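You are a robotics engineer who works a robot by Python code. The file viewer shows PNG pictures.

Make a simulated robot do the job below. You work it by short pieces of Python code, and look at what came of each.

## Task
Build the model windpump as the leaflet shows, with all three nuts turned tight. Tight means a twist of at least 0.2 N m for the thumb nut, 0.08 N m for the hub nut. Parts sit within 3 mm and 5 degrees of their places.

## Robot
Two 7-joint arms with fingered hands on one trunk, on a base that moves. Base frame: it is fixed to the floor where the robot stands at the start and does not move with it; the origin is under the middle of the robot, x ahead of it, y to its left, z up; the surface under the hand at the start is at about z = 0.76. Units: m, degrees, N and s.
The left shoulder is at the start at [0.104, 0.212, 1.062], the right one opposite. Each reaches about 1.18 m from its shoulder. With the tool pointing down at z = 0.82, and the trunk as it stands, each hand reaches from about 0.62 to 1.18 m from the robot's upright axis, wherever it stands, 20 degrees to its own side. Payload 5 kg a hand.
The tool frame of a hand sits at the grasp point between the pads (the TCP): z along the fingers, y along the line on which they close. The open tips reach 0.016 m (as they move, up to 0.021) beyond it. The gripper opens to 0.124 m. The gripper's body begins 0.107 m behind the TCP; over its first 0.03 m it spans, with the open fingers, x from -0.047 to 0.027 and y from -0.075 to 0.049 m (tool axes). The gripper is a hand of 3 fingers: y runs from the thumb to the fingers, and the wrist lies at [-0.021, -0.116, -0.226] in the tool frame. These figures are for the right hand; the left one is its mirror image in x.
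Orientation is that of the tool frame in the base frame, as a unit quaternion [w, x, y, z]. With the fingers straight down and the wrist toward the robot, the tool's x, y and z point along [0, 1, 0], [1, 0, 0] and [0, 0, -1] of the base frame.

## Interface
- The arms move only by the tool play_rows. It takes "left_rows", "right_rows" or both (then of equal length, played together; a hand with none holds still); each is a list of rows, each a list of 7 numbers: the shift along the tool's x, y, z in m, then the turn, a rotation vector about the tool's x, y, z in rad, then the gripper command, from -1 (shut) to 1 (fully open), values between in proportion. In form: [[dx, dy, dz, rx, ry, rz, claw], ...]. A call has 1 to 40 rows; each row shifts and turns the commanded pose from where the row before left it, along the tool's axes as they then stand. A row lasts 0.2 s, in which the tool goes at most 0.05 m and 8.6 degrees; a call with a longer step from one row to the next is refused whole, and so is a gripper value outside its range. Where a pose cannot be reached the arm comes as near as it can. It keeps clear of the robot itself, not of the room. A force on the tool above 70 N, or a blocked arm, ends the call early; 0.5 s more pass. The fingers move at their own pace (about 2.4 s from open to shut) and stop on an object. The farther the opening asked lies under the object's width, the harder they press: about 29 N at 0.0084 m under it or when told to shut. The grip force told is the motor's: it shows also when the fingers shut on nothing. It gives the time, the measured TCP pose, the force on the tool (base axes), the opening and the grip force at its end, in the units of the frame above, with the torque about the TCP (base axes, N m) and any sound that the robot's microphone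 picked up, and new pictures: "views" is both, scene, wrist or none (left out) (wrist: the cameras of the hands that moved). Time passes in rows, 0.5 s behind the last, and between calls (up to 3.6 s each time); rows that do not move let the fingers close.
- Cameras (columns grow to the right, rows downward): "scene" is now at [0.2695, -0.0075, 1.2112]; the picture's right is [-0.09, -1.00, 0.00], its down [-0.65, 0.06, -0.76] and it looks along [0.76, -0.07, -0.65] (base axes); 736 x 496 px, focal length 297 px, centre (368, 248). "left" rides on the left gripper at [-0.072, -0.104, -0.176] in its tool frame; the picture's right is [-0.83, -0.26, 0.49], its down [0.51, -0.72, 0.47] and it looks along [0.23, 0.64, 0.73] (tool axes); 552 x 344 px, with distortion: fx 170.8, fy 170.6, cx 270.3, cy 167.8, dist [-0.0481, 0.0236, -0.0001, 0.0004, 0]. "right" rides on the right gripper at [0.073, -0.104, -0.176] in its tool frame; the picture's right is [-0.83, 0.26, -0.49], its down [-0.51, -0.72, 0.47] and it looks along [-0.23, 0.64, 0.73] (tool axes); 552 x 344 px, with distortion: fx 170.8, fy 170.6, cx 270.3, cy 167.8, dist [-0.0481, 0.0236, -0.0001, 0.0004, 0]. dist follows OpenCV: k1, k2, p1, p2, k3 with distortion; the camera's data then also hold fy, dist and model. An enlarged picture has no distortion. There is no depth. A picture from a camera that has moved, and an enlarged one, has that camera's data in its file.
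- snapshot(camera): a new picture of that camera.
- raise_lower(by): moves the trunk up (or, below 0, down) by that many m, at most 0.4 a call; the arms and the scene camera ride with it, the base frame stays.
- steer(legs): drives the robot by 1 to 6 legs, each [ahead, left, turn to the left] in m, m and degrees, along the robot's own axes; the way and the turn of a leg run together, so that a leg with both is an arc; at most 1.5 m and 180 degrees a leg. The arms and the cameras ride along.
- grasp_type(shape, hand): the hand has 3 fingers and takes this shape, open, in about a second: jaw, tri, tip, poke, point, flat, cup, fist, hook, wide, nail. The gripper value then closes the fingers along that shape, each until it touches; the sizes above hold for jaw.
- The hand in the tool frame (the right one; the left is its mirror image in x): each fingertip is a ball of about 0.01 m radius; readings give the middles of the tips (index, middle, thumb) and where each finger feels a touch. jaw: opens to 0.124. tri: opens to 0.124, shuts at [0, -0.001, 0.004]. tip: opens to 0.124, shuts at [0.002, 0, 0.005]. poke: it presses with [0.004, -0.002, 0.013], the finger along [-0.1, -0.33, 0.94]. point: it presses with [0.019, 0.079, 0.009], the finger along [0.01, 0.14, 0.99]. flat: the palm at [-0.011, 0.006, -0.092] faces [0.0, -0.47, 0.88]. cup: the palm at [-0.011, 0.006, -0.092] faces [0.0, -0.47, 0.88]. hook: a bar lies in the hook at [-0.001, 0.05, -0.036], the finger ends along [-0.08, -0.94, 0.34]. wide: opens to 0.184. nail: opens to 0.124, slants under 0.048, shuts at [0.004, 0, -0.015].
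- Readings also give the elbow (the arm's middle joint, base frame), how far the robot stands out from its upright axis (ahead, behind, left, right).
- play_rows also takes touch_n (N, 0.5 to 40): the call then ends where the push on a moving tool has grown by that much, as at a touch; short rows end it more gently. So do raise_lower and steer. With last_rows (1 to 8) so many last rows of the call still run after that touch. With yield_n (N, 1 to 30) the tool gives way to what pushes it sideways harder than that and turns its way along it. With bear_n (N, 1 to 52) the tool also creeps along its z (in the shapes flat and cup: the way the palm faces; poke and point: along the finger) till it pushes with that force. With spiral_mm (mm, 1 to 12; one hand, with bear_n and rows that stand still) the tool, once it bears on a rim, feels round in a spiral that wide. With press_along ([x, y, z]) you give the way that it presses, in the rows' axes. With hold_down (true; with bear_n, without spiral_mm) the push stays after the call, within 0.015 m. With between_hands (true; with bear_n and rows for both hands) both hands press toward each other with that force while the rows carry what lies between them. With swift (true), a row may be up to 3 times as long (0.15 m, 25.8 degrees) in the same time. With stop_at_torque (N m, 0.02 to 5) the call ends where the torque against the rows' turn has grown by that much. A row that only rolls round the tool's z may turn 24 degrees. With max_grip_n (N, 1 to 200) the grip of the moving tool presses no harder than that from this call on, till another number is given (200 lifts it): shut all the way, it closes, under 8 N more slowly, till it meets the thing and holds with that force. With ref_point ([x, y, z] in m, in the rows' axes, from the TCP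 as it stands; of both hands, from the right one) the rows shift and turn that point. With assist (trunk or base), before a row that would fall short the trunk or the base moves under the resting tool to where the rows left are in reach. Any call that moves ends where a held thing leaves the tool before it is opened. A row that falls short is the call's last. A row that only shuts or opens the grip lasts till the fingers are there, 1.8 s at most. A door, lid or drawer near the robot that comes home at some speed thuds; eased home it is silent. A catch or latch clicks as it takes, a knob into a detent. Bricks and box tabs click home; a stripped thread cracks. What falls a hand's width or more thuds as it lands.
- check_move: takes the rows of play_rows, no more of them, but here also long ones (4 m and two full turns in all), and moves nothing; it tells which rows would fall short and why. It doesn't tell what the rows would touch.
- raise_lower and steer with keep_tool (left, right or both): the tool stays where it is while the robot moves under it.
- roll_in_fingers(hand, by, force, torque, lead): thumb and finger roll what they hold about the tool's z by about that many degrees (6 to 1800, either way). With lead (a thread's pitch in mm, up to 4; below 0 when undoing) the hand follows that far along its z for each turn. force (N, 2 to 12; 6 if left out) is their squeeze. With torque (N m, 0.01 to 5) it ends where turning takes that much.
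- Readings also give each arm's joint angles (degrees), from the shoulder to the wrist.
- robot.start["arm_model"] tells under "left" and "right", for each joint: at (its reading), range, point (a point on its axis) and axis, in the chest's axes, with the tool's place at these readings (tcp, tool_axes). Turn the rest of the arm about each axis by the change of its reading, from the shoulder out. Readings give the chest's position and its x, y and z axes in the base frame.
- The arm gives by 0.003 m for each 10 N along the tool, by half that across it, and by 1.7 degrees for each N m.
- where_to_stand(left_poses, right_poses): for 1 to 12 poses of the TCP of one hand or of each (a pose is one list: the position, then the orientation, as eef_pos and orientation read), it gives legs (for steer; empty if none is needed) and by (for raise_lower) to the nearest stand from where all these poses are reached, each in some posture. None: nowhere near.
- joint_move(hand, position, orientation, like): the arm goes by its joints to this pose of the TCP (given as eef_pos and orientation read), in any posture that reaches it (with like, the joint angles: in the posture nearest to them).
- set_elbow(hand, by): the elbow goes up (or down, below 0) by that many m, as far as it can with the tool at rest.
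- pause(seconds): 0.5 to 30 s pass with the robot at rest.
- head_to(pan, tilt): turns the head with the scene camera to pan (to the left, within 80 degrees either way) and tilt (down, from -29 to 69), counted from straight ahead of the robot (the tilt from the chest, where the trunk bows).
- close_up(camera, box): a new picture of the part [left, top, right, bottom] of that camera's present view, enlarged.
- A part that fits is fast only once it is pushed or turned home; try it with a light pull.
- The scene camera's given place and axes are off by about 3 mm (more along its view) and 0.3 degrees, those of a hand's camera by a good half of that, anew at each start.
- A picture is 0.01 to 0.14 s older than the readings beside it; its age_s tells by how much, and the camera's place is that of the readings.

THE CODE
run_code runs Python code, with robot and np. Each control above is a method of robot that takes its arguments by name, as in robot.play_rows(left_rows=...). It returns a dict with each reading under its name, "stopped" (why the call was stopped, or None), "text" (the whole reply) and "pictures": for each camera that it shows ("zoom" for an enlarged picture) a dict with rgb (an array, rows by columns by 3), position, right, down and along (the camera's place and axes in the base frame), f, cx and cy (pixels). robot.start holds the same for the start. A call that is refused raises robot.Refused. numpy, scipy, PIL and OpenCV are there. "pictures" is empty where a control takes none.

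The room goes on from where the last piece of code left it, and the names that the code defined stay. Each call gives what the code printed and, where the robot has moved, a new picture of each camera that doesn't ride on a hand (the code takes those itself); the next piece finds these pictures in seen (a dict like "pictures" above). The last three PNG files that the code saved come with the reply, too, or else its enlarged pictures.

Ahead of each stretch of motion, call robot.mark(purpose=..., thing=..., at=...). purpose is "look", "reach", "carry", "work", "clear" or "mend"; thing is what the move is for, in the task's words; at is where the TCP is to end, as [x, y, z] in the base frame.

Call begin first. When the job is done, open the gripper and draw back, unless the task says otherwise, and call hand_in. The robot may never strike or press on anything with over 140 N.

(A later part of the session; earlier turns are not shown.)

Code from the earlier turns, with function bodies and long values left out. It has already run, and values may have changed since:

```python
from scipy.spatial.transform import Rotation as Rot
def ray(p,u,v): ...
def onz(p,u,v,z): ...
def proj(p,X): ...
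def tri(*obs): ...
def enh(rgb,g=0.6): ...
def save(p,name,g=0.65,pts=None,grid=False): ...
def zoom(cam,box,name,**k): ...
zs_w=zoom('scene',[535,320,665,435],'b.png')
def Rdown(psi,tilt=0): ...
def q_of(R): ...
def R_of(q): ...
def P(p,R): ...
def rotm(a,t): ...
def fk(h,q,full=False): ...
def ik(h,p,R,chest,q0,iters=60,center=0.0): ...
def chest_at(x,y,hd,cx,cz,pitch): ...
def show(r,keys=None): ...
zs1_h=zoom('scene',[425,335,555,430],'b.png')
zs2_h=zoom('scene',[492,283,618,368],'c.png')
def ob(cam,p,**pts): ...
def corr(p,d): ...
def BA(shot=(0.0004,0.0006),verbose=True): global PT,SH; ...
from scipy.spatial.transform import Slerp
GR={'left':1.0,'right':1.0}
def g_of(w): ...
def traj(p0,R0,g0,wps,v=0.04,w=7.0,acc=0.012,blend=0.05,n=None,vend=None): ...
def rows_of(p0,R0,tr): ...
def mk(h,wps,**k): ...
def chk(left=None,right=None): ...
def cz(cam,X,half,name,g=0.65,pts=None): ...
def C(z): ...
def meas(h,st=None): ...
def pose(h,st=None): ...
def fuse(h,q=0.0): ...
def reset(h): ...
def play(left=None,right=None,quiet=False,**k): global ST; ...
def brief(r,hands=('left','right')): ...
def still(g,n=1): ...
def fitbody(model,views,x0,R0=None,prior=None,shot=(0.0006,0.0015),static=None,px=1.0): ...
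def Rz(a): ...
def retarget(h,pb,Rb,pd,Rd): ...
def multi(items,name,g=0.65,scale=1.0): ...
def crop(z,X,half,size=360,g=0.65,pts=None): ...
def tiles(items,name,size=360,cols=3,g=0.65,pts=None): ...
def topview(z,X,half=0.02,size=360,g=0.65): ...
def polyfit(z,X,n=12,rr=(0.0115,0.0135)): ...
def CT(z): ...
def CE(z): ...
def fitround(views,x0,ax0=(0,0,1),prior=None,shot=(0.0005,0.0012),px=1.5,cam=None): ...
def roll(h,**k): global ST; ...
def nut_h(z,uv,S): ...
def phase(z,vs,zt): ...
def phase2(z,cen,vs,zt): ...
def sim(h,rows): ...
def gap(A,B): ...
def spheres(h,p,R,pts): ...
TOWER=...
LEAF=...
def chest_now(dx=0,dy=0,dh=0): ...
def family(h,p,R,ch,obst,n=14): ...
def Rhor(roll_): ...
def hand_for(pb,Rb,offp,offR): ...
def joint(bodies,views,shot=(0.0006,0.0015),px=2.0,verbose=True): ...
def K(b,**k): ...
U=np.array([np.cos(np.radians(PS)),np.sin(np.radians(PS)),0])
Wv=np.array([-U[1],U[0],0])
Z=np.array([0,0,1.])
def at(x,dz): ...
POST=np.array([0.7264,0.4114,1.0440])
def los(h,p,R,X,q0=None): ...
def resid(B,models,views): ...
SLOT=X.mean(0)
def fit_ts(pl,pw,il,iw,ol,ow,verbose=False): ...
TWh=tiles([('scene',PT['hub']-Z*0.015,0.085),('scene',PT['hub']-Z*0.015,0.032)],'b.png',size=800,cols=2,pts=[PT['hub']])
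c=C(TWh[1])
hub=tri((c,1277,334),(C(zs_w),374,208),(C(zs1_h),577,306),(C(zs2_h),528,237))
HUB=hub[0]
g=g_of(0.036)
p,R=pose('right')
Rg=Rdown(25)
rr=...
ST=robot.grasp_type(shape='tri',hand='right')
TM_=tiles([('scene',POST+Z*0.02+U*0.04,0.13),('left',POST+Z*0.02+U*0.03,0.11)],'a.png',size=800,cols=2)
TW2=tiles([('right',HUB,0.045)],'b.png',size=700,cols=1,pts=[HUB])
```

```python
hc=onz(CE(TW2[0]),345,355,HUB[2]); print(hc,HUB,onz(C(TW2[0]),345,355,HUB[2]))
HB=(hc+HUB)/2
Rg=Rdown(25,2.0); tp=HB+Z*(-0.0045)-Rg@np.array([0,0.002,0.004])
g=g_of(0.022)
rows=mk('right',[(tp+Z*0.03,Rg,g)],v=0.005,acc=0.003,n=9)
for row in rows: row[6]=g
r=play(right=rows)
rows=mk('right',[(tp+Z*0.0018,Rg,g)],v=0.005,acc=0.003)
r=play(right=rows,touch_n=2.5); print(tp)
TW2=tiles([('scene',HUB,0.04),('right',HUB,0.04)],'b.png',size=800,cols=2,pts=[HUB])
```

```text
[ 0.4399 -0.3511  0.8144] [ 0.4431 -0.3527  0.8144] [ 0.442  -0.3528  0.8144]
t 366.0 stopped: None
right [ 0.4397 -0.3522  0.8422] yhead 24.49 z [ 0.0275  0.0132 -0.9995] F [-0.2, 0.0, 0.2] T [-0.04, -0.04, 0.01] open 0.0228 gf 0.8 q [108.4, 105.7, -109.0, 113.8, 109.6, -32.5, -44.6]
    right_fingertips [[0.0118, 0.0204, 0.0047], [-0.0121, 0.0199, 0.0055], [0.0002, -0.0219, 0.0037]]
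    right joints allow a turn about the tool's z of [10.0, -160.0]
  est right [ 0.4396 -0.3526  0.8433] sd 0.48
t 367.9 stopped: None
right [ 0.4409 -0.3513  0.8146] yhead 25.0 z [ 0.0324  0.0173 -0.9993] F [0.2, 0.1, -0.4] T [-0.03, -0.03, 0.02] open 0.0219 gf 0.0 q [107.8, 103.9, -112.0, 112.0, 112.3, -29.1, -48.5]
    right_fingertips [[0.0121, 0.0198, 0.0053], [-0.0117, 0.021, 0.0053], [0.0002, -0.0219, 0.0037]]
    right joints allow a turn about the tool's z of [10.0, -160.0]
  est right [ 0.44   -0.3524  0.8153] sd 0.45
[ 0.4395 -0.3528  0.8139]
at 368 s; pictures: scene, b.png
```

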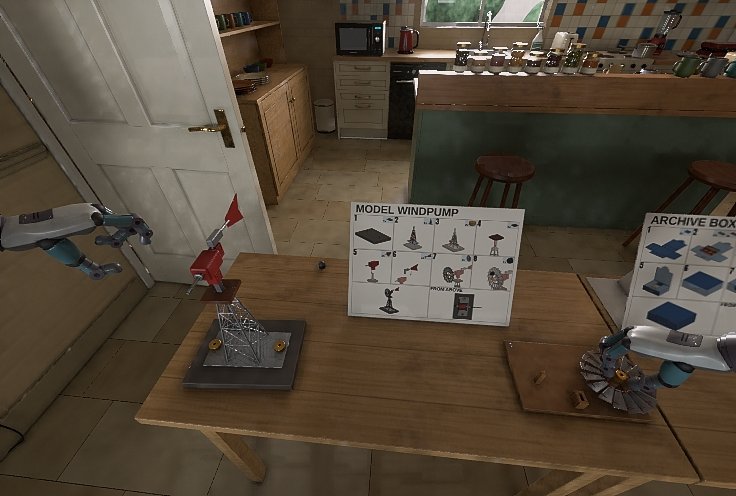

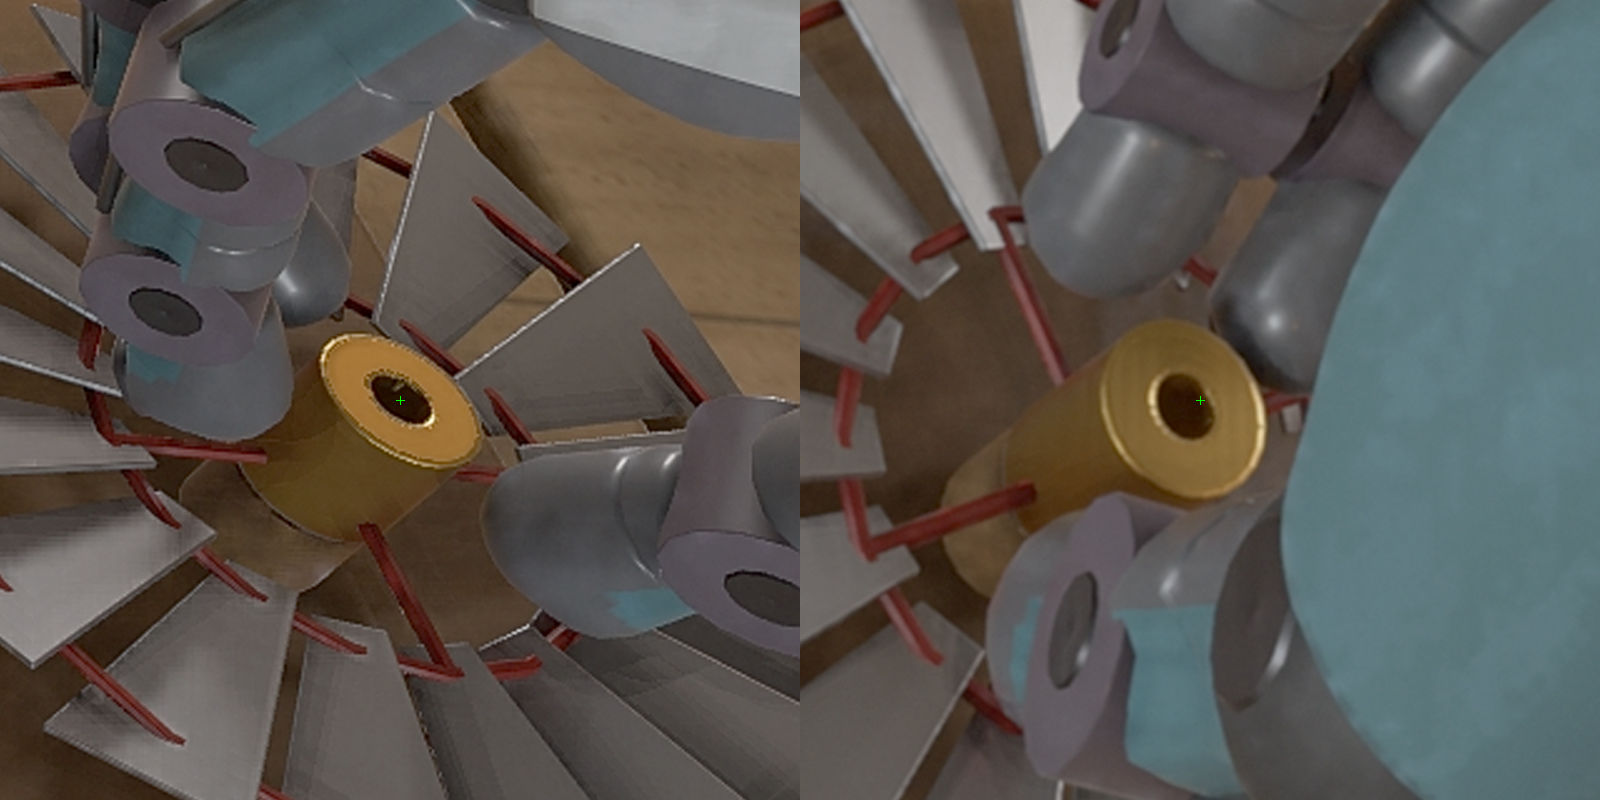

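```python
ht=onz(CT(TW2[1]),1183,407,0.0005); print(ht, tri((C(TW2[0]),401,398),(C(TW2[1]),1183,407)))
p,R=pose('right'); print(R.T@(HUB-p))
g=GR['right']
r=play(right=[[0,0.0002,0.0008,0,0,0,g],[0,0.0002,0.0008,0,0,0,g]],touch_n=2.5)
r=play(right=still(-1,3),max_grip_n=14)
TW2=tiles([('scene',HUB,0.04),('right',HUB,0.04)],'b.png',size=800,cols=2,pts=[HUB])
```

```text
[0.0007 0.0001 0.0005] (array([ 0.4425, -0.3526,  0.8139]), [1.1, 1.1])
[-0.0017  0.0026  0.001 ]
t 368.7 stopped: None
right [ 0.4398 -0.3532  0.814 ] yhead 24.91 z [ 0.033   0.0145 -0.9994] F [-0.2, 0.0, -0.2] T [0.05, -0.01, 0.0] open 0.0219 gf 0.0 q [107.8, 103.8, -112.1, 112.0, 112.5, -28.9, -48.7]
    right_fingertips [[0.0121, 0.0198, 0.0053], [-0.0117, 0.021, 0.0053], [0.0002, -0.0219, 0.0037]]
    right joints allow a turn about the tool's z of [10.0, -160.0]
  est right [ 0.4402 -0.3524  0.8138] sd 0.42
t 370.2 stopped: None
right [ 0.4395 -0.3533  0.8138] yhead 25.0 z [ 0.0313  0.0156 -0.9994] F [-1.1, -0.3, 0.6] T [0.0, 0.03, -0.01] open 0.0093 gf 11.5 q [107.8, 103.9, -112.2, 112.0, 112.4, -28.9, -48.7]
    right_mean force [-0.12, -0.11, 0.02]
    right_fingertips [[0.0121, 0.013, 0.0041], [-0.0129, 0.0154, 0.0047], [0.0013, -0.0154, 0.0025]]
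    right_touch [[0.0062, 0.0079, 0.0043], [-0.01, 0.0091, 0.0042], [-0.0008, -0.0061, 0.0042]]
    right joints allow a turn about the tool's z of [10.0, -160.0]
  est right [ 0.44   -0.3527  0.8138] sd 0.4
at 370 s; pictures: scene, b.png
```

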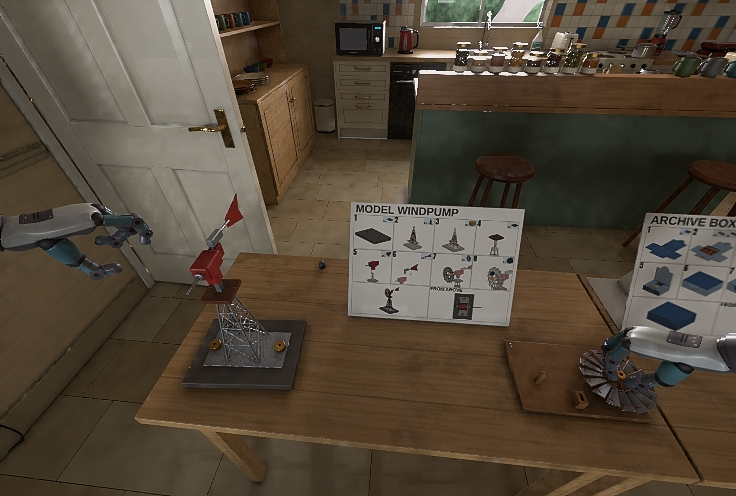

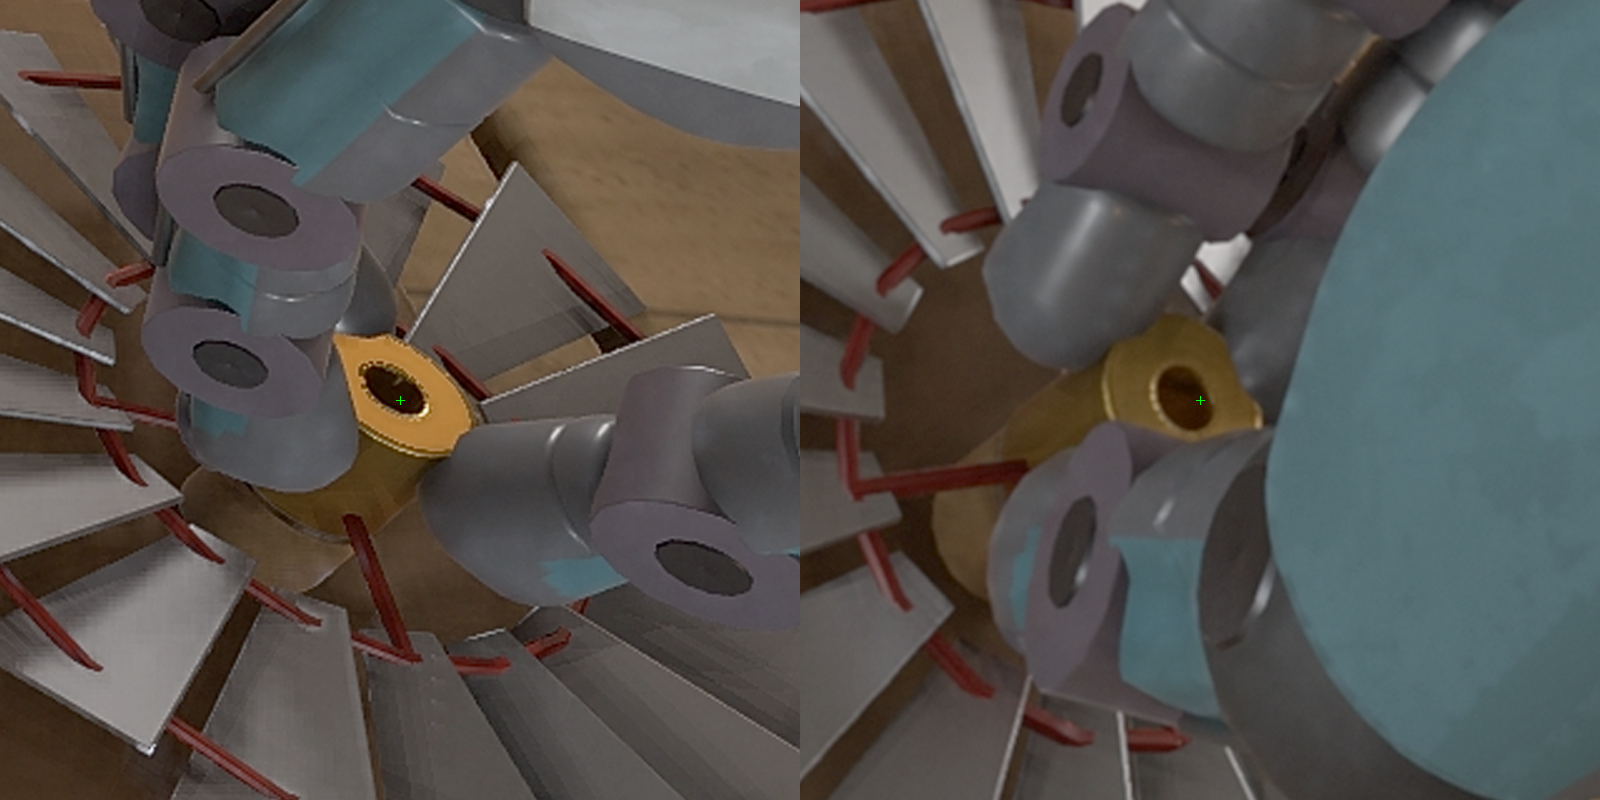

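```python
robot.mark(purpose='carry',thing='wheel',at=[0.67,0.427,1.06])
p,R=pose('right')
r=play(right=rows_of(p,R,[(p+Z*z,R,-1) for z in np.cumsum([0.002,0.004,0.006,0.007,0.008,0.008,0.006,0.003])]),touch_n=8)
p,R=pose('right')
TW3=tiles([('scene',p-Z*0.015,0.08),('right',p-Z*0.012,0.045)],'b.png',size=800,cols=2)
```

```text
t 372.5 stopped: None
right [ 0.4398 -0.3506  0.8556] yhead 25.01 z [ 0.033   0.0146 -0.9993] F [0.0, 0.9, -1.1] T [0.0, 0.02, 0.01] open 0.0077 gf 14.3 q [109.6, 106.4, -108.3, 114.3, 109.9, -34.3, -44.6]
    right_fingertips [[0.0125, 0.0123, 0.0052], [-0.0131, 0.0149, 0.0042], [0.0002, -0.0136, 0.0031]]
    right_touch [[0.0057, 0.0085, 0.0051], [-0.0081, 0.0095, 0.004], [-0.0006, -0.0067, 0.0034]]
    right joints allow a turn about the tool's z of [10.0, -160.0]
  est right [ 0.44   -0.3521  0.8572] sd 0.42
at 373 s; pictures: scene, b.png
```

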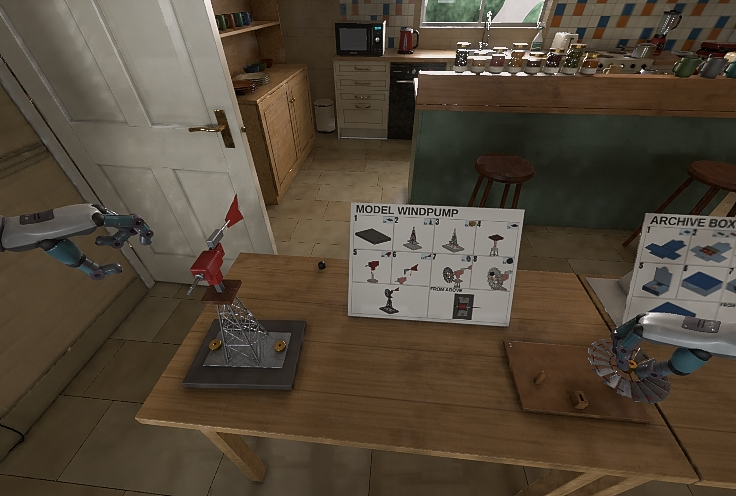

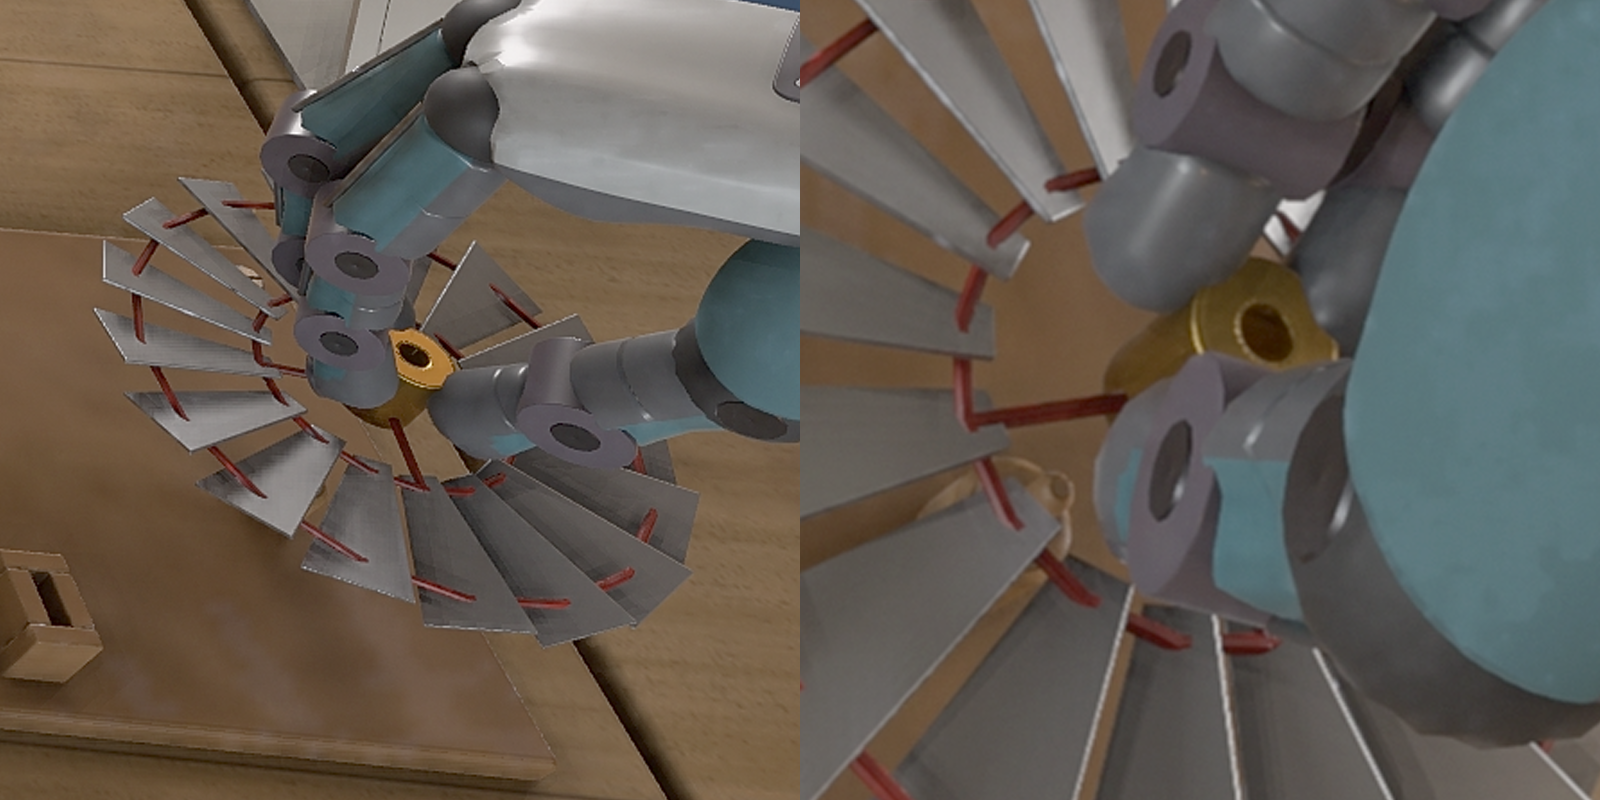

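```python
s_,l_=C(TM_[0]),C(TM_[1])
tip=tri((s_,259,634),(l_,1597,226)); col=tri((s_,306,556),(l_,1432,300)); print(tip,col)
ax=col[0]-tip[0]; ax/=np.linalg.norm(ax); print(np.degrees(np.arctan2(ax[1],ax[0])),np.degrees(np.arcsin(ax[2])))
TIP=tip[0]
p,R=pose('right')
WHp=np.array([-0.0012,0.003,-0.0006]); WHa=R.T@(-Z)
Re=Rot.from_rotvec(-np.pi/2*Wv).as_matrix()@R; print(Re@WHa,U)
e=TIP-U*(0.0225+0.02)-Re@WHp; print(e)
mid=Slerp([0,1],Rot.from_matrix([R,Re]))
rr=mk('right',[(p+Z*0.10+[0.02,0.03,0],mid(0.1).as_matrix(),-1),([0.55,0.02,1.04],mid(0.55).as_matrix(),-1),(e-U*0.035-Wv*0.13,Re,-1),(e-U*0.02-Wv*0.02,Re,-1),(e,Re,-1)],v=0.032,w=5.5,acc=0.006,blend=0.06)
s=sim('right',rr); print(len(rr),[round(b[2]) for b in s]); print(np.array([b[3] for b in s])[::4].round()); chk(right=rr)
chk(right=rr+rows_of(e,Re,[(e+U*0.055,Re,-1)]))
```

```text
(array([0.6592, 0.4305, 1.0614]), [0.5, 0.5]) (array([0.6918, 0.4219, 1.0617]), [0.7, 0.7])
-14.93230632296923 0.5875743718739238
[ 0.9608 -0.2773 -0.    ] [ 0.9608 -0.2773  0.    ]
[0.6187 0.4411 1.0584]
35 [29, 28, 27, 25, 23, 19, 15, 11, 7, 3, 0, 0, 0, 0, 0, 0, 0, 0, 0, 0, 0, 0, 0, 0, 0, 3, 7, 11, 14, 17, 19, 21, 22, 23, 23]
[[ 107.  106. -106.  115.  110.  -34.  -45.]
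 [ 102.  110.  -96.  121.  109.  -31.  -41.]
 [  95.  112.  -89.  137.   74.  -17.   -7.]
 [ 117.  106. -113.  144.   10.  -28.   45.]
 [ 103.   87. -109.  144.  -26.  -56.   66.]
 [  80.   56. -100.  144.  -49.  -83.   50.]
 [  62.   32.  -93.  144.  -72.  -80.   31.]
 [  54.   16.  -87.  130.  -82.  -70.   27.]
 [  51.    8.  -82.  122.  -82.  -64.   26.]]
right hand would fall short: row 12, 13, 14, 15, 16, 17, 18, 19, 20, 21, 22, 23, 24, 25, 26, 27, 28, 29, 30, 31 (row 12: joint 4 at its end (1 is at the shoulder); short by 0.033 m and 4.0 degrees; another posture of the arm reaches the last pose; with assist the robot looks for a place from which the rows are in reach)
right fingertips at the last pose, as now bent (base frame): [[0.627, 0.456, 1.06], [0.623, 0.44, 1.079], [0.619, 0.431, 1.049]]
right hand would fall short: row 12, 13, 14, 15, 16, 17, 18, 19, 20, 21, 22, 23, 24, 25, 26, 27, 28, 29, 30, 31, 32, 33, 34, 35, 36 (row 12: joint 4 at its end (1 is at the shoulder); short by 0.033 m and 4.0 degrees; another posture of the arm reaches the last pose; with assist the robot looks for a place from which the rows are in reach)
right fingertips at the last pose, as now bent (base frame): [[0.68, 0.441, 1.06], [0.676, 0.425, 1.079], [0.672, 0.416, 1.049]]
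at 373 s; pictures: scene
```

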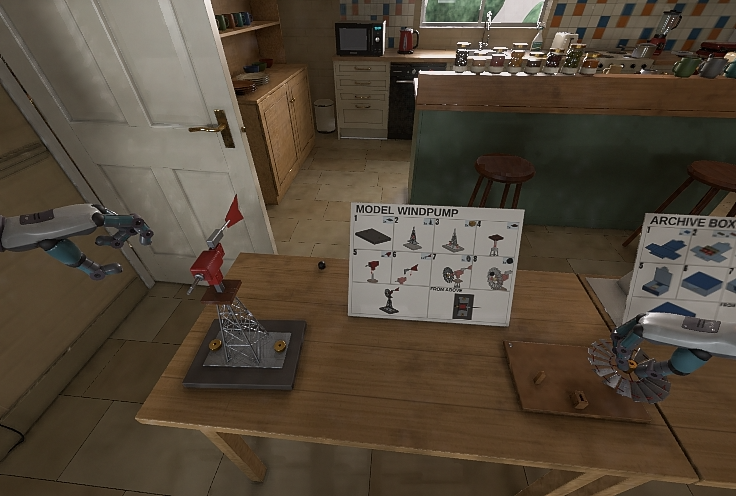

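```python
def wheel_gap(rows):
    p,R=pose('right'); out=[]
    MOD=np.vstack([TOWER,[np.r_[POST+Z*0.016+U*u,rad] for u,rad in[(-0.065,0.004),(-0.05,0.004),(-0.02,0.02),(0,0.02),(0.03,0.015)]],[np.r_[POST-Z*0.057,0.039]]])
    for row in rows:
        p=p+R@np.array(row[:3]); R=R@Rot.from_rotvec(row[3:6]).as_matrix()
        Wp=np.array([np.r_[p+R@np.array([rr_*np.cos(t),rr_*np.sin(t),0.017]),0.006] for t in np.linspace(0,6.28,16) for rr_ in(0,0.035,0.066)])
        out.append((round(float(gap(Wp,MOD)),3),round(float(gap(Wp,LEAF)),2)))
    return out
rr=mk('right',[(p+Z*0.09+[0.03,0.03,0],mid(0.03).as_matrix(),-1),([0.64,-0.05,1.02],mid(0.22).as_matrix(),-1),([0.66,0.14,1.04],mid(0.55).as_matrix(),-1),(e-U*0.012-Wv*0.14,mid(0.92).as_matrix(),-1),(e-U*0.012-Wv*0.03,Re,-1),(e,Re,-1)],v=0.032,w=5.5,acc=0.006,blend=0.06)
s=sim('right',rr); print(len(rr),[round(b[2]) for b in s]); print(np.array([b[3] for b in s])[::4].round()); chk(right=rr); print(wheel_gap(rr))
chk(right=rr+rows_of(e,Re,[(e+U*0.055,Re,-1)]))
```

```text
36 [29, 29, 28, 26, 24, 22, 20, 17, 15, 12, 10, 9, 8, 7, 6, 5, 2, 0, 0, 0, 0, 0, 0, 0, 0, 0, 2, 6, 9, 12, 16, 19, 21, 22, 23, 23]
[[ 107.  106. -106.  115.  110.  -34.  -44.]
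 [ 101.  107.  -94.  120.  107.  -36.  -36.]
 [  96.  102.  -84.  129.   86.  -32.   -9.]
 [  95.   91.  -78.  136.   56.  -37.   23.]
 [  91.   75.  -74.  142.   30.  -51.   43.]
 [  82.   55.  -76.  144.   -6.  -72.   49.]
 [  69.   36.  -83.  144.  -45.  -82.   36.]
 [  57.   20.  -87.  135.  -74.  -73.   27.]
 [  53.   10.  -84.  123.  -81.  -66.   27.]]
right hand would fall short: row 19, 20, 21, 22, 23, 24, 25, 26, 27, 28, 29 (row 19: joint 4 at its end (1 is at the shoulder); short by 0.03 m and 5.0 degrees; another posture of the arm reaches the last pose; with assist the robot looks for a place from which the rows are in reach)
right fingertips at the last pose, as now bent (base frame): [[0.626, 0.456, 1.06], [0.622, 0.44, 1.078], [0.618, 0.431, 1.048]]
[(0.694, 0.17), (0.691, 0.17), (0.686, 0.17), (0.68, 0.17), (0.67, 0.17), (0.653, 0.16), (0.627, 0.15), (0.597, 0.14), (0.566, 0.13), (0.536, 0.12), (0.506, 0.12), (0.477, 0.12), (0.447, 0.12), (0.418, 0.12), (0.389, 0.12), (0.359, 0.12), (0.329, 0.13), (0.298, 0.14), (0.266, 0.15), (0.235, 0.16), (0.205, 0.18), (0.177, 0.19), (0.152, 0.22), (0.132, 0.24), (0.115, 0.26), (0.104, 0.27), (0.091, 0.29), (0.071, 0.3), (0.051, 0.31), (0.036, 0.32), (0.035, 0.33), (0.032, 0.34), (0.031, 0.34), (0.024, 0.34), (0.021, 0.34), (0.02, 0.34)]
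right hand would fall short: row 19, 20, 21, 22, 23, 24, 25, 26, 27, 28, 29, 30, 31, 32, 33, 34, 35, 36, 37 (row 19: joint 4 at its end (1 is at the shoulder); short by 0.03 m and 5.0 degrees; another posture of the arm reaches the last pose; with assist the robot looks for a place from which the rows are in reach)
right fingertips at the last pose, as now bent (base frame): [[0.679, 0.441, 1.06], [0.675, 0.425, 1.078], [0.671, 0.416, 1.048]]
at 373 s; pictures: scene
```

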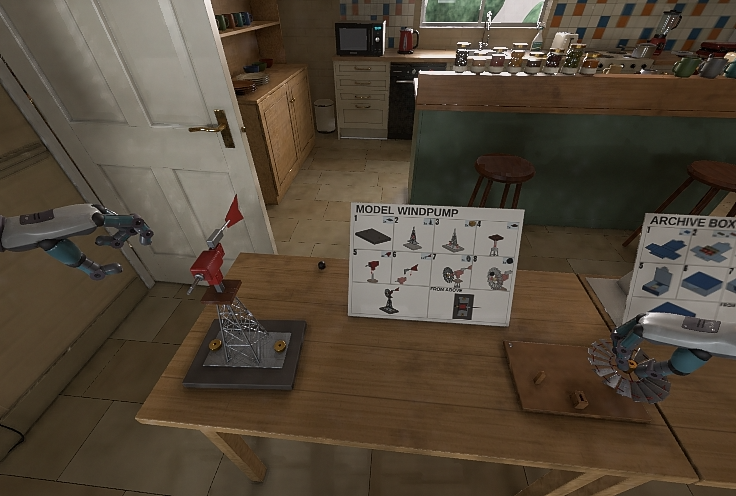

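```python
import inspect
print(ST['text'])
print(e, Re.as_quat() if hasattr(Re,'as_quat') else Re)
print(pose('right'))
```

```text
t: 372.5
left_eef_pos: [0.8382, 0.5762, 1.019]
left_orientation: [0.234, 0.948, 0.208, 0.05]
left_force: [-0.1, -0.3, -0.9]
left_torque: [0.0, 0.03, 0.02]
left_opening: 0.0549
left_grasp_force: 0.1
left_shape: nail
left_fingertips: [[-0.0021, 0.0369, -0.0086], [0.0132, -0.0039, -0.0573], [-0.0018, -0.0389, -0.0104]]
left_joint angles: [69.4, 80.3, -47.9, 97.3, 139.5, -45.3, -67.4]
left_elbow: [0.3533, 0.9173, 1.1932]
right_eef_pos: [0.4398, -0.3506, 0.8556]
right_orientation: [0.01, 0.537, 0.843, 0.015]
right_force: [0.0, 0.9, -1.1]
right_torque: [0.0, 0.02, 0.01]
right_opening: 0.0077
right_grasp_force: 14.3
right_shape: tri
right_fingertips: [[0.0125, 0.0123, 0.0052], [-0.0131, 0.0149, 0.0042], [0.0002, -0.0136, 0.0031]]
right_touch: [[0.0057, 0.0085, 0.0051], [-0.0081, 0.0095, 0.004], [-0.0006, -0.0067, 0.0034]]
right_joint angles: [109.6, 106.4, -108.3, 114.3, 109.9, -34.3, -44.6]
right_elbow: [-0.0657, -0.384, 1.2532]
right joints allow a turn about the tool's z of: [10.0, -160.0]
trunk travel left (down, up): [-0.45, 0.113]
robot x, y, heading: [0.0834, 0.2771, -9.8]
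stands out: [0.738, 0.26, 0.767, 0.784]
chest position: [0.131, 0.2704, 1.2622]
chest axes: [[0.8865, -0.1523, -0.437], [0.1693, 0.9856, 0.0], [0.4307, -0.0739, 0.8995]]
head pan, tilt: [-5.1, 40.6]
[0.6187 0.4411 1.0584] [[ 0.2089  0.1479  0.9667]
 [ 0.7242  0.6409 -0.2546]
 [-0.6572  0.7532  0.0268]]
(array([ 0.44  , -0.3521,  0.8572]), array([[-0.4224,  0.9058,  0.0322],
       [ 0.9064,  0.4222,  0.0151],
       [ 0.0001,  0.0356, -0.9994]]))
at 373 s; pictures: none, as the robot has not moved
```

```python
p0,R0=pose('right')
SL=Slerp([0,1],Rot.from_matrix([R0,Re]))
def evalp(rows):
    p,R=pose('right'); q=np.array(ST['right_joint angles']); ch=chest_now(); out=[]
    for row in rows:
        p=p+R@np.array(row[:3]); R=R@Rot.from_rotvec(row[3:6]).as_matrix()
        qn,er,m,pts=ik('right',p,R,ch,q,iters=14,center=0.05)
        S=spheres('right',p,R,pts)
        out.append((er,m,np.abs(qn-q).max(),gap(S,LEAF),gap(S,TOWER),S[:,2].__sub__(S[:,3]).min()-0.76,*qn)); q=qn
    return np.array(out)
np.set_printoptions(precision=3,suppress=True,linewidth=200)
for A,fa,B,fb in [((0.58,-0.12,0.93),0.2,(0.63,0.17,0.97),0.55),((0.60,-0.12,0.95),0.25,(0.66,0.15,0.98),0.6),((0.56,-0.14,0.92),0.1,(0.60,0.2,0.93),0.45)]:
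    wps=[(p0+[0.02,0.02,0.03],SL(0.02).as_matrix()),(A,SL(fa).as_matrix()),(B,SL(fb).as_matrix()),(e-U*0.035-Wv*0.06-Z*0.01,SL(0.93).as_matrix()),(e,Re)]
    rr=mk('right',wps,v=0.04,w=7,blend=0.08)
    o=evalp(rr); wg=np.array(wheel_gap(rr))
    print(len(rr),'err',o[:,0].max(),'marg',o[:,1].min(),'dq',o[:,2].max(),'leaf',o[:,3].min(),'tower',o[:,4].min(),'table',o[:,5].min(),'q4',o[:,9].max(),'wheel',wg.min(0))
    print(wg[:,0])
    if len(rr)<=40: chk(right=rr)
```

```text
27 err 0.05016673003121155 marg 0.0 dq 14.564954105478945 leaf 0.13929317611217928 tower 0.08914453317820692 table 0.05000350489009131 q4 144.0 wheel [0.02 0.1 ]
[0.691 0.68  0.658 0.622 0.586 0.55  0.515 0.479 0.443 0.407 0.369 0.33  0.292 0.253 0.214 0.177 0.142 0.111 0.087 0.073 0.06  0.045 0.047 0.04  0.031 0.022 0.02 ]
right hand would fall short: row 12, 13, 14, 15, 16, 17, 18, 19, 20, 21, 22, 23 (row 12: joint 4 at its end (1 is at the shoulder); short by 0.023 m and 2.0 degrees; another posture of the arm reaches the last pose; with assist the robot looks for a place from which the rows are in reach)
right fingertips at the last pose, as now bent (base frame): [[0.626, 0.456, 1.06], [0.622, 0.441, 1.078], [0.618, 0.431, 1.049]]
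27 err 0.010861390680637666 marg 0.0 dq 15.486827785099457 leaf 0.13387552286883647 tower 0.08914453317820711 table 0.047713278731797315 q4 144.0 wheel [0.02 0.1 ]
[0.691 0.68  0.658 0.622 0.587 0.552 0.518 0.483 0.446 0.407 0.368 0.329 0.289 0.25  0.211 0.173 0.138 0.106 0.082 0.067 0.057 0.042 0.047 0.04  0.031 0.022 0.02 ]
right hand would fall short: row 13, 14, 15, 16, 17, 18, 19, 20, 21, 22, 23 (row 13: joint 4 at its end (1 is at the shoulder); short by 0.029 m and 3.0 degrees; another posture of the arm reaches the last pose; with assist the robot looks for a place from which the rows are in reach)
right fingertips at the last pose, as now bent (base frame): [[0.627, 0.456, 1.061], [0.622, 0.441, 1.079], [0.619, 0.431, 1.049]]
27 err 0.06180694370526145 marg 0.0 dq 13.938268902361884 leaf 0.14247212383532504 tower 0.08914453317820692 table 0.05160031862493453 q4 144.0 wheel [0.02 0.1 ]
[0.691 0.68  0.657 0.619 0.582 0.544 0.507 0.47  0.433 0.395 0.357 0.319 0.281 0.244 0.207 0.173 0.141 0.111 0.089 0.075 0.062 0.047 0.049 0.04  0.031 0.022 0.02 ]
right hand would fall short: row 12, 13, 14, 15, 16, 17, 18, 19, 20, 21, 22, 23 (row 12: joint 4 at its end (1 is at the shoulder); short by 0.038 m and 3.0 degrees; another posture of the arm reaches the last pose; with assist the robot looks for a place from which the rows are in reach)
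right fingertips at the last pose, as now bent (base frame): [[0.627, 0.456, 1.061], [0.622, 0.441, 1.079], [0.618, 0.431, 1.049]]
at 373 s; pictures: scene
```

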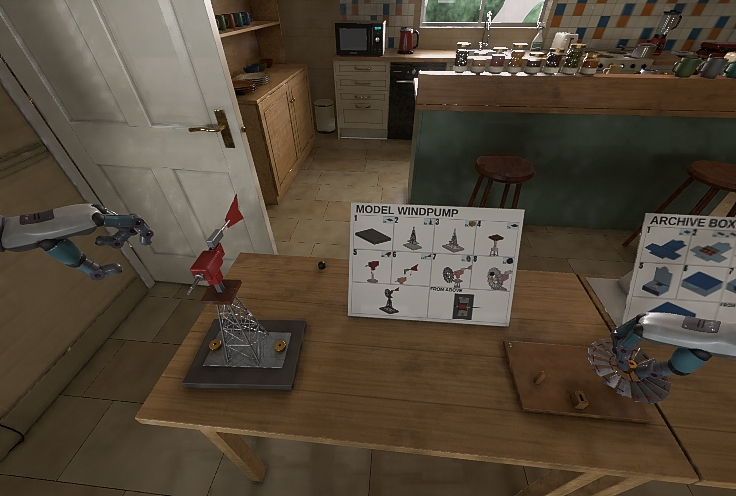

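```python
ch=chest_now(); SH=ch[0]+ch[1]@np.array([0.02,-0.2117,0])
for q4 in (123,131,138,144):
    q=np.array(ST['right_joint angles']); q[3]=q4; pp,RR,pts,axs=fk('right',q,True); print(q4,np.linalg.norm(pts[5]-pts[1]).round(3))
WO=np.array([-0.021,-0.116,-0.226])
def wd(rows):
    p,R=pose('right'); out=[]
    for row in rows:
        p=p+R@np.array(row[:3]); R=R@Rot.from_rotvec(row[3:6]).as_matrix(); out.append(np.linalg.norm(p+R@WO-SH))
    return np.array(out)
def build(x):
    wps=[(p0+[0.02,0.015,0.03],SL(0.02).as_matrix()),(x[0:3],SL(np.clip(x[3],0.03,0.97)).as_matrix()),(x[4:7],SL(np.clip(x[7],0.03,0.97)).as_matrix()),(x[8:11],SL(np.clip(x[11],0.03,1)).as_matrix()),(e,Re)]
    return mk('right',wps,v=0.04,w=7,blend=0.08)
def cost(x):
    rr=build(x); wg=np.array(wheel_gap(rr)); d=wd(rr)
    L=sum(np.linalg.norm(r[:3]) for r in rr)
    return L+0.01*len(rr)+30*max(0,0.425-d.min())+30*max(0,0.045-wg[:-5,0].min())+30*max(0,0.02-wg[-5:,0].min())+20*max(0,0.06-wg[:,1].min())+10*max(0,0.90-min(x[2],x[6],x[10]))
x=np.array([0.60,-0.14,0.93,0.3, 0.68,0.12,0.95,0.65, 0.60,0.36,1.03,0.93]); c=cost(x); rs=np.random.RandomState(1)
import time; t0=time.time(); it=0
while time.time()-t0<40:
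    it+=1
    y=x+rs.randn(12)*np.tile([0.02,0.03,0.02,0.06],3)*(rs.rand(12)<0.4)*rs.choice([1,0.4]); cy=cost(y)
    if cy<c: x,c=y,cy
print(it,x,c); rr=build(x); print(len(rr),wd(rr),np.array(wheel_gap(rr)).T)
o=evalp(rr); print('err',o[:,0].max(),'marg',o[:,1].min(),'dq',o[:,2].max(),'leaf',o[:,3].min(),'tower',o[:,4].min(),'table',o[:,5].min(),'q4',o[:,9].max()); chk(right=rr)
```

```text
123 0.503
131 0.448
138 0.398
144 0.354
559 [ 0.591 -0.15   0.913  0.591  0.638  0.029  0.936  0.956  0.589  0.327  1.021  0.961] 1.164504257303296
28 [0.556 0.548 0.529 0.503 0.479 0.459 0.444 0.434 0.428 0.425 0.427 0.432 0.443 0.458 0.467 0.457 0.447 0.438 0.433 0.432 0.434 0.441 0.454 0.474 0.493 0.507 0.516 0.519] [[0.692 0.683 0.664 0.635 0.606 0.578 0.55  0.522 0.493 0.461 0.428 0.392 0.355 0.316 0.278 0.24  0.205 0.17  0.138 0.109 0.086 0.068 0.045 0.023 0.021 0.024 0.02  0.02 ]
 [0.17  0.17  0.15  0.13  0.12  0.11  0.1   0.1   0.1   0.11  0.11  0.11  0.11  0.11  0.12  0.13  0.15  0.17  0.2   0.22  0.24  0.26  0.28  0.3   0.32  0.33  0.34  0.34 ]]
err 1.7493251368545097 marg 0.0 dq 82.50382265337609 leaf 0.12368121684560535 tower 0.08914453317820714 table 0.04025005139219373 q4 144.0
every row is in reach
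right fingertips at the last pose, as now bent (base frame): [[0.627, 0.456, 1.061], [0.622, 0.44, 1.079], [0.619, 0.431, 1.049]]
at 373 s; pictures: scene
```

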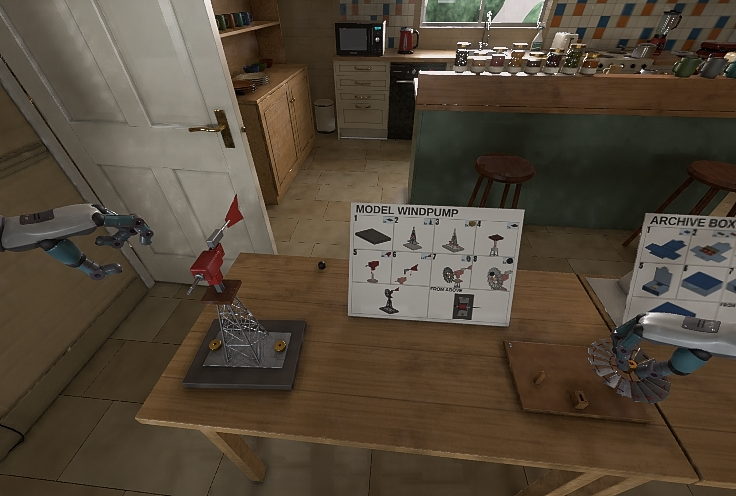

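```python
print(o)
sc=C(seen['scene'])
for u,v in[(137,418),(400,447),(690,480)]: print(onz(sc,u,v,0.7605))
```

```text
[[   0.      29.16     1.806    0.203    0.719    0.087  108.284  106.335 -106.494  114.84   109.576  -34.147  -43.621]
 [   0.      27.865    2.51     0.198    0.711    0.101  107.154  106.191 -103.983  116.135  108.27   -33.998  -41.213]
 [   0.      25.042    4.039    0.189    0.694    0.111  105.938  106.352 -102.577  118.958  105.28   -29.959  -38.574]
 [   0.      21.001    9.472    0.17     0.666    0.113  103.597  106.399 -102.796  122.999   98.197  -20.487  -34.284]
 [   0.      17.513   18.315    0.153    0.639    0.114  100.595  105.654 -102.918  126.487   79.882  -11.179  -19.276]
 [   0.      14.644   33.216    0.139    0.611    0.115  118.22   106.23  -119.998  129.356   46.666   -9.927    7.259]
 [   0.       6.93    21.605    0.13     0.583    0.117  139.825  109.592 -140.07   131.535   26.104  -11.82    19.205]
 [   0.095    0.      18.74     0.126    0.554    0.119  152.913  113.853 -147.     133.374    7.364  -12.967   29.162]
 [   0.218    0.      19.803    0.124    0.525    0.121  159.452  118.665 -147.     136.002  -12.439  -14.007   39.687]
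 [   0.318    0.      17.023    0.124    0.493    0.123  163.765  124.691 -147.     138.834  -29.461  -14.856   45.964]
 [   0.406    0.      14.55     0.124    0.458    0.108  166.78   132.313 -147.     141.489  -44.011  -14.48    48.149]
 [   0.475    0.      11.671    0.125    0.421    0.087  168.993  142.407 -147.     143.46   -55.682  -11.154   46.142]
 [   0.531    0.      10.745    0.128    0.383    0.067  170.     147.    -147.     144.     -66.427   -7.75    44.819]
 [   0.582    0.      14.146    0.134    0.347    0.049  170.     147.    -147.     144.     -80.574   -5.144   48.777]
 [   0.729    0.      29.23     0.144    0.312    0.04   167.817  147.    -147.     144.    -109.804  -23.456   70.614]
 [   0.748    0.      17.052    0.16     0.28     0.049  170.     147.    -147.     144.     -96.884  -15.976   53.562]
 [   0.819    0.       9.545    0.18     0.251    0.059  169.418  147.    -147.     144.     -88.472  -22.443   44.017]
 [   0.882    0.       6.974    0.201    0.223    0.07   166.761  147.    -147.     144.     -84.93   -26.826   37.044]
 [   0.945    0.       7.31     0.222    0.199    0.08   164.501  147.    -147.     144.     -80.842  -30.542   29.734]
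 [   1.012    0.       6.558    0.243    0.175    0.091  162.111  147.    -147.     144.     -77.82   -34.22    23.175]
 [   1.084    0.       6.127    0.264    0.152    0.101  159.494  147.    -147.     144.     -75.687  -37.89    17.048]
 [   1.161    0.       6.245    0.288    0.134    0.112  156.894  147.    -147.     144.     -74.028  -41.79    10.803]
 [   1.25     0.       6.869    0.311    0.117    0.122  155.03   147.    -147.     144.     -72.999  -46.272    3.934]
 [   1.352    0.       7.892    0.333    0.101    0.13   154.541  147.    -147.     144.     -73.278  -51.543   -3.958]
 [   1.46     0.       9.136    0.351    0.093    0.137  155.754  147.    -147.     144.     -73.62   -58.442  -13.094]
 [   1.581    0.      10.907    0.365    0.092    0.132  160.064  147.    -147.     144.     -76.072  -68.5    -24.001]
 [   1.749    0.      19.014    0.373    0.09     0.094  170.     147.    -147.     144.     -85.597  -87.514  -42.995]
 [   1.071    0.      82.504    0.376    0.089    0.094  170.     147.    -147.     142.346 -164.     -74.622 -125.499]]
Traceback (most recent call last):
  File "code143", line 2, in <module>
    sc=C(seen['scene'])
  File "code20", line 72, in C
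    def C(z): return corr(z,CAL[z['cam']])
                                ~^^^^^^^
KeyError: 'cam'
at 373 s; pictures: none, as the robot has not moved
```

```python
z=dict(seen['scene']); z['cam']='scene'; sc=C(z)
for u,v in[(137,418),(400,447),(690,480)]: print(onz(sc,u,v,0.7605))
def build2(x):
    W_=[(x[6*i:6*i+3],SL(f).as_matrix()@Rot.from_rotvec(x[6*i+3:6*i+6]).as_matrix()) for i,f in enumerate((0.3,0.65,0.93))]
    return mk('right',[(p0+[0.02,0.015,0.03],SL(0.02).as_matrix())]+W_+[(e,Re)],v=0.04,w=7,blend=0.08)
def quick(rows):
    p,R=pose('right'); q=np.array(ST['right_joint angles']); ch=chest_now(); out=[]
    for row in rows:
        p=p+R@np.array(row[:3]); R=R@Rot.from_rotvec(row[3:6]).as_matrix()
        qn,er,m,pts=ik('right',p,R,ch,q,iters=4,center=0.0); out.append((er,m,np.abs(qn-q).max(),*qn)); q=qn
    return np.array(out)
def cost2(x,best=1e9):
    rr=build2(x); d=wd(rr); L=sum(np.linalg.norm(r[:3]) for r in rr)
    c=L+0.02*len(rr)+30*max(0,0.42-d.min())+10*max(0,0.91-min(x[2],x[8],x[14]))
    if c>best: return c
    wg=np.array(wheel_gap(rr)); c+=30*max(0,0.045-wg[:-5,0].min())+30*max(0,0.02-wg[-5:,0].min())+20*max(0,0.06-wg[:,1].min())
    if c>best: return c
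    o=quick(rr); return c+10*o[:,0].max()+0.02*max(0,o[:,2].max()-14)+0.02*max(0,8-o[:,1].min())
x2=np.array([0.62,-0.14,0.93,0,0,0, 0.70,0.10,0.95,0,0,0, 0.60,0.34,1.03,0,0,0.]); c=cost2(x2); print(c); t0=time.time(); it=0
while time.time()-t0<70:
    it+=1
    y=x2+rs.randn(18)*np.tile([0.02,0.03,0.02,0.12,0.12,0.12],3)*(rs.rand(18)<0.3)*rs.choice([1,0.4]); cy=cost2(y,c)
    if cy<c: x2,c=y,cy
print(it,x2,c); rr=build2(x2); print(len(rr),wd(rr),np.array(wheel_gap(rr)).T)
o=evalp(rr); print(o); chk(right=rr)
```

```text
[0.635 0.633 0.76 ]
[0.45  0.129 0.76 ]
[ 0.271 -0.355  0.76 ]
2.5935055092167683
1562 [ 0.659 -0.113  0.969  0.058 -0.003  0.048  0.718  0.054  0.974 -0.059  0.267 -0.039  0.594  0.301  1.028 -0.414  0.085  0.204] 1.4963692172704797
28 [0.556 0.548 0.532 0.51  0.49  0.472 0.457 0.445 0.436 0.427 0.422 0.421 0.423 0.427 0.429 0.425 0.421 0.421 0.428 0.441 0.459 0.486 0.483 0.486 0.497 0.508 0.516 0.519] [[0.692 0.682 0.661 0.628 0.596 0.564 0.533 0.501 0.468 0.434 0.398 0.361 0.323 0.286 0.248 0.213 0.18  0.149 0.121 0.1   0.085 0.07  0.046 0.026 0.02  0.023 0.02  0.02 ]
 [0.17  0.17  0.15  0.12  0.1   0.09  0.08  0.07  0.07  0.06  0.06  0.07  0.07  0.08  0.09  0.1   0.13  0.15  0.18  0.2   0.22  0.24  0.27  0.3   0.32  0.33  0.34  0.34 ]]
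[[   0.      29.16     1.806    0.203    0.719    0.087  108.284  106.335 -106.494  114.84   109.577  -34.146  -43.622]
 [   0.      27.864    2.523    0.198    0.711    0.101  107.153  106.183 -103.971  116.136  108.259  -34.006  -41.191]
 [   0.      25.422    5.233    0.185    0.692    0.115  105.642  105.427 -101.271  118.578  104.354  -32.167  -35.958]
 [   0.      22.106    9.594    0.163    0.66     0.125  103.382  103.644  -98.719  121.894   95.892  -28.455  -26.364]
 [   0.      19.153   12.174    0.141    0.628    0.134  101.631  101.441  -96.462  124.847   84.579  -25.953  -14.19 ]
 [   0.      16.585   13.927    0.125    0.597    0.144  101.105   98.794  -95.182  127.415   71.184  -25.173   -0.262]
 [   0.      14.427   13.835    0.117    0.565    0.153  101.631   95.67   -94.858  129.573   57.612  -26.129   13.573]
 [   0.      12.708   12.232    0.11     0.535    0.163  102.162   92.064  -94.593  131.292   45.465  -28.494   25.804]
 [   0.      11.38    10.133    0.103    0.504    0.172  101.956   88.038  -93.717  132.62    35.332  -31.968   35.778]
 [   0.      10.169    8.644    0.098    0.472    0.179  100.876   83.715  -92.363  133.831   26.688  -36.389   43.748]
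 [   0.       9.434   10.241    0.095    0.438    0.183   98.303   80.167  -90.971  134.566   16.447  -37.485   50.681]
 [   0.       9.249   12.829    0.097    0.403    0.184   94.201   77.045  -89.215  134.751    3.617  -36.558   57.859]
 [   0.       9.529   12.871    0.099    0.367    0.183   89.441   73.485  -87.037  134.471   -9.253  -36.46    64.148]
 [   0.      10.063   12.18     0.105    0.332    0.184   84.553   69.91   -84.662  133.937  -21.434  -36.568   69.087]
 [   0.      10.385   11.717    0.113    0.299    0.186   79.711   66.66   -82.371  133.615  -33.151  -36.682   73.034]
 [   0.       9.762   11.317    0.129    0.268    0.178   74.336   62.474  -80.714  134.238  -44.468  -41.628   75.05 ]
 [   0.       9.22    10.709    0.151    0.24     0.159   69.641   58.329  -80.168  134.78   -55.177  -46.156   75.585]
 [   0.       9.206   10.395    0.176    0.216    0.142   65.576   54.     -80.429  134.794  -65.571  -49.982   75.262]
 [   0.      10.155   10.126    0.202    0.19     0.126   62.267   49.359  -81.205  133.845  -75.697  -52.951   74.741]
 [   0.      11.949    9.823    0.227    0.169    0.103   59.74    44.583  -82.364  132.051  -85.52   -55.325   74.386]
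 [   0.      14.607    9.266    0.254    0.154    0.081   58.13    39.7    -83.757  129.393  -94.786  -57.385   74.364]
 [   0.      18.406    8.277    0.278    0.138    0.061   57.707   34.56   -85.106  125.594 -103.063  -59.316   74.855]
 [   0.      17.964   12.657    0.295    0.119    0.044   54.864   28.448  -83.424  126.036  -97.995  -57.77    62.198]
 [   0.      18.477   14.182    0.303    0.102    0.016   51.958   21.14   -81.307  125.523  -91.359  -57.088   48.016]
 [   0.      20.087   10.589    0.315    0.093   -0.      50.105   14.719  -79.975  123.913  -86.847  -57.815   37.427]
 [   0.      21.752    6.747    0.326    0.09    -0.009   48.971   10.096  -79.268  122.248  -84.423  -58.901   30.68 ]
 [   0.      22.923    3.627    0.333    0.089   -0.012   48.299    7.375  -78.871  121.077  -83.349  -59.626   27.053]
 [   0.      23.285    1.014    0.336    0.089   -0.013   47.97     6.568  -78.655  120.715  -83.15   -59.696   26.039]]
every row is in reach
right fingertips at the last pose, as now bent (base frame): [[0.627, 0.456, 1.061], [0.623, 0.441, 1.079], [0.619, 0.431, 1.049]]
at 373 s; pictures: scene
```

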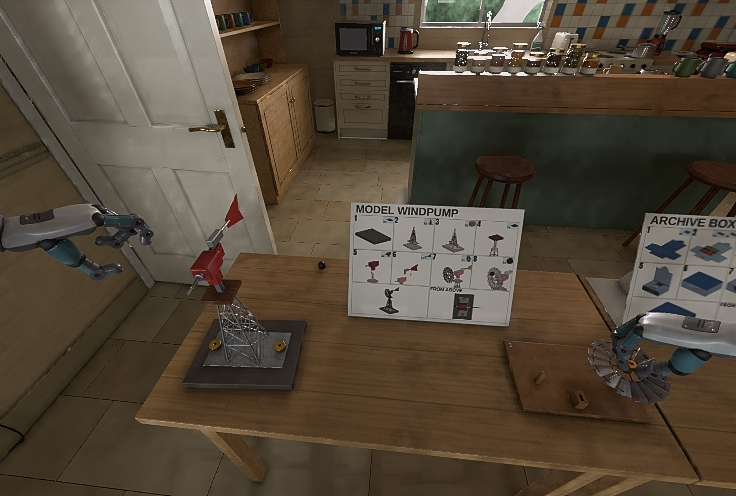

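```python
robot.mark(purpose='carry',thing='wheel',at=[float(a) for a in e])
r=play(right=rr)
print(ST['right_joint angles'],ST['right_elbow'],ST['right_touch'])
p,R=pose('right')
hub=p+R@np.array([-0.001,0.003,0.011])
tl=tiles([('scene',TIP-U*0.01,0.09),('left',TIP-U*0.01,0.09),('right',hub+U*0.02,0.09)],'w1.png',size=520,cols=3)
```

```text
t 378.6 stopped: None
right [0.617 0.442 1.061] yhead 77.6 z [ 0.968 -0.25   0.032] F [0.4, -0.7, -1.4] T [0.0, 0.05, 0.01] open 0.0098 gf 14.2 q [65.6, 8.1, -93.0, 120.6, -75.5, -78.3, 30.4]
    right_fingertips [[0.012, 0.0112, 0.0044], [-0.0118, 0.0152, 0.0036], [-0.001, -0.0145, 0.0033]]
    right_touch [[0.0059, 0.0075, 0.0038], [-0.0083, 0.0084, 0.0041], [0.0, -0.0053, 0.0033]]
    right joints allow a turn about the tool's z of [140.0, -100.0]
  est right [0.617 0.442 1.061] sd 0.74
[65.6, 8.1, -93.0, 120.6, -75.5, -78.3, 30.4] [0.4091, -0.0255, 0.8872] [[0.0059, 0.0075, 0.0038], [-0.0083, 0.0084, 0.0041], [0.0, -0.0053, 0.0033]]
at 379 s; pictures: scene, w1.png
```

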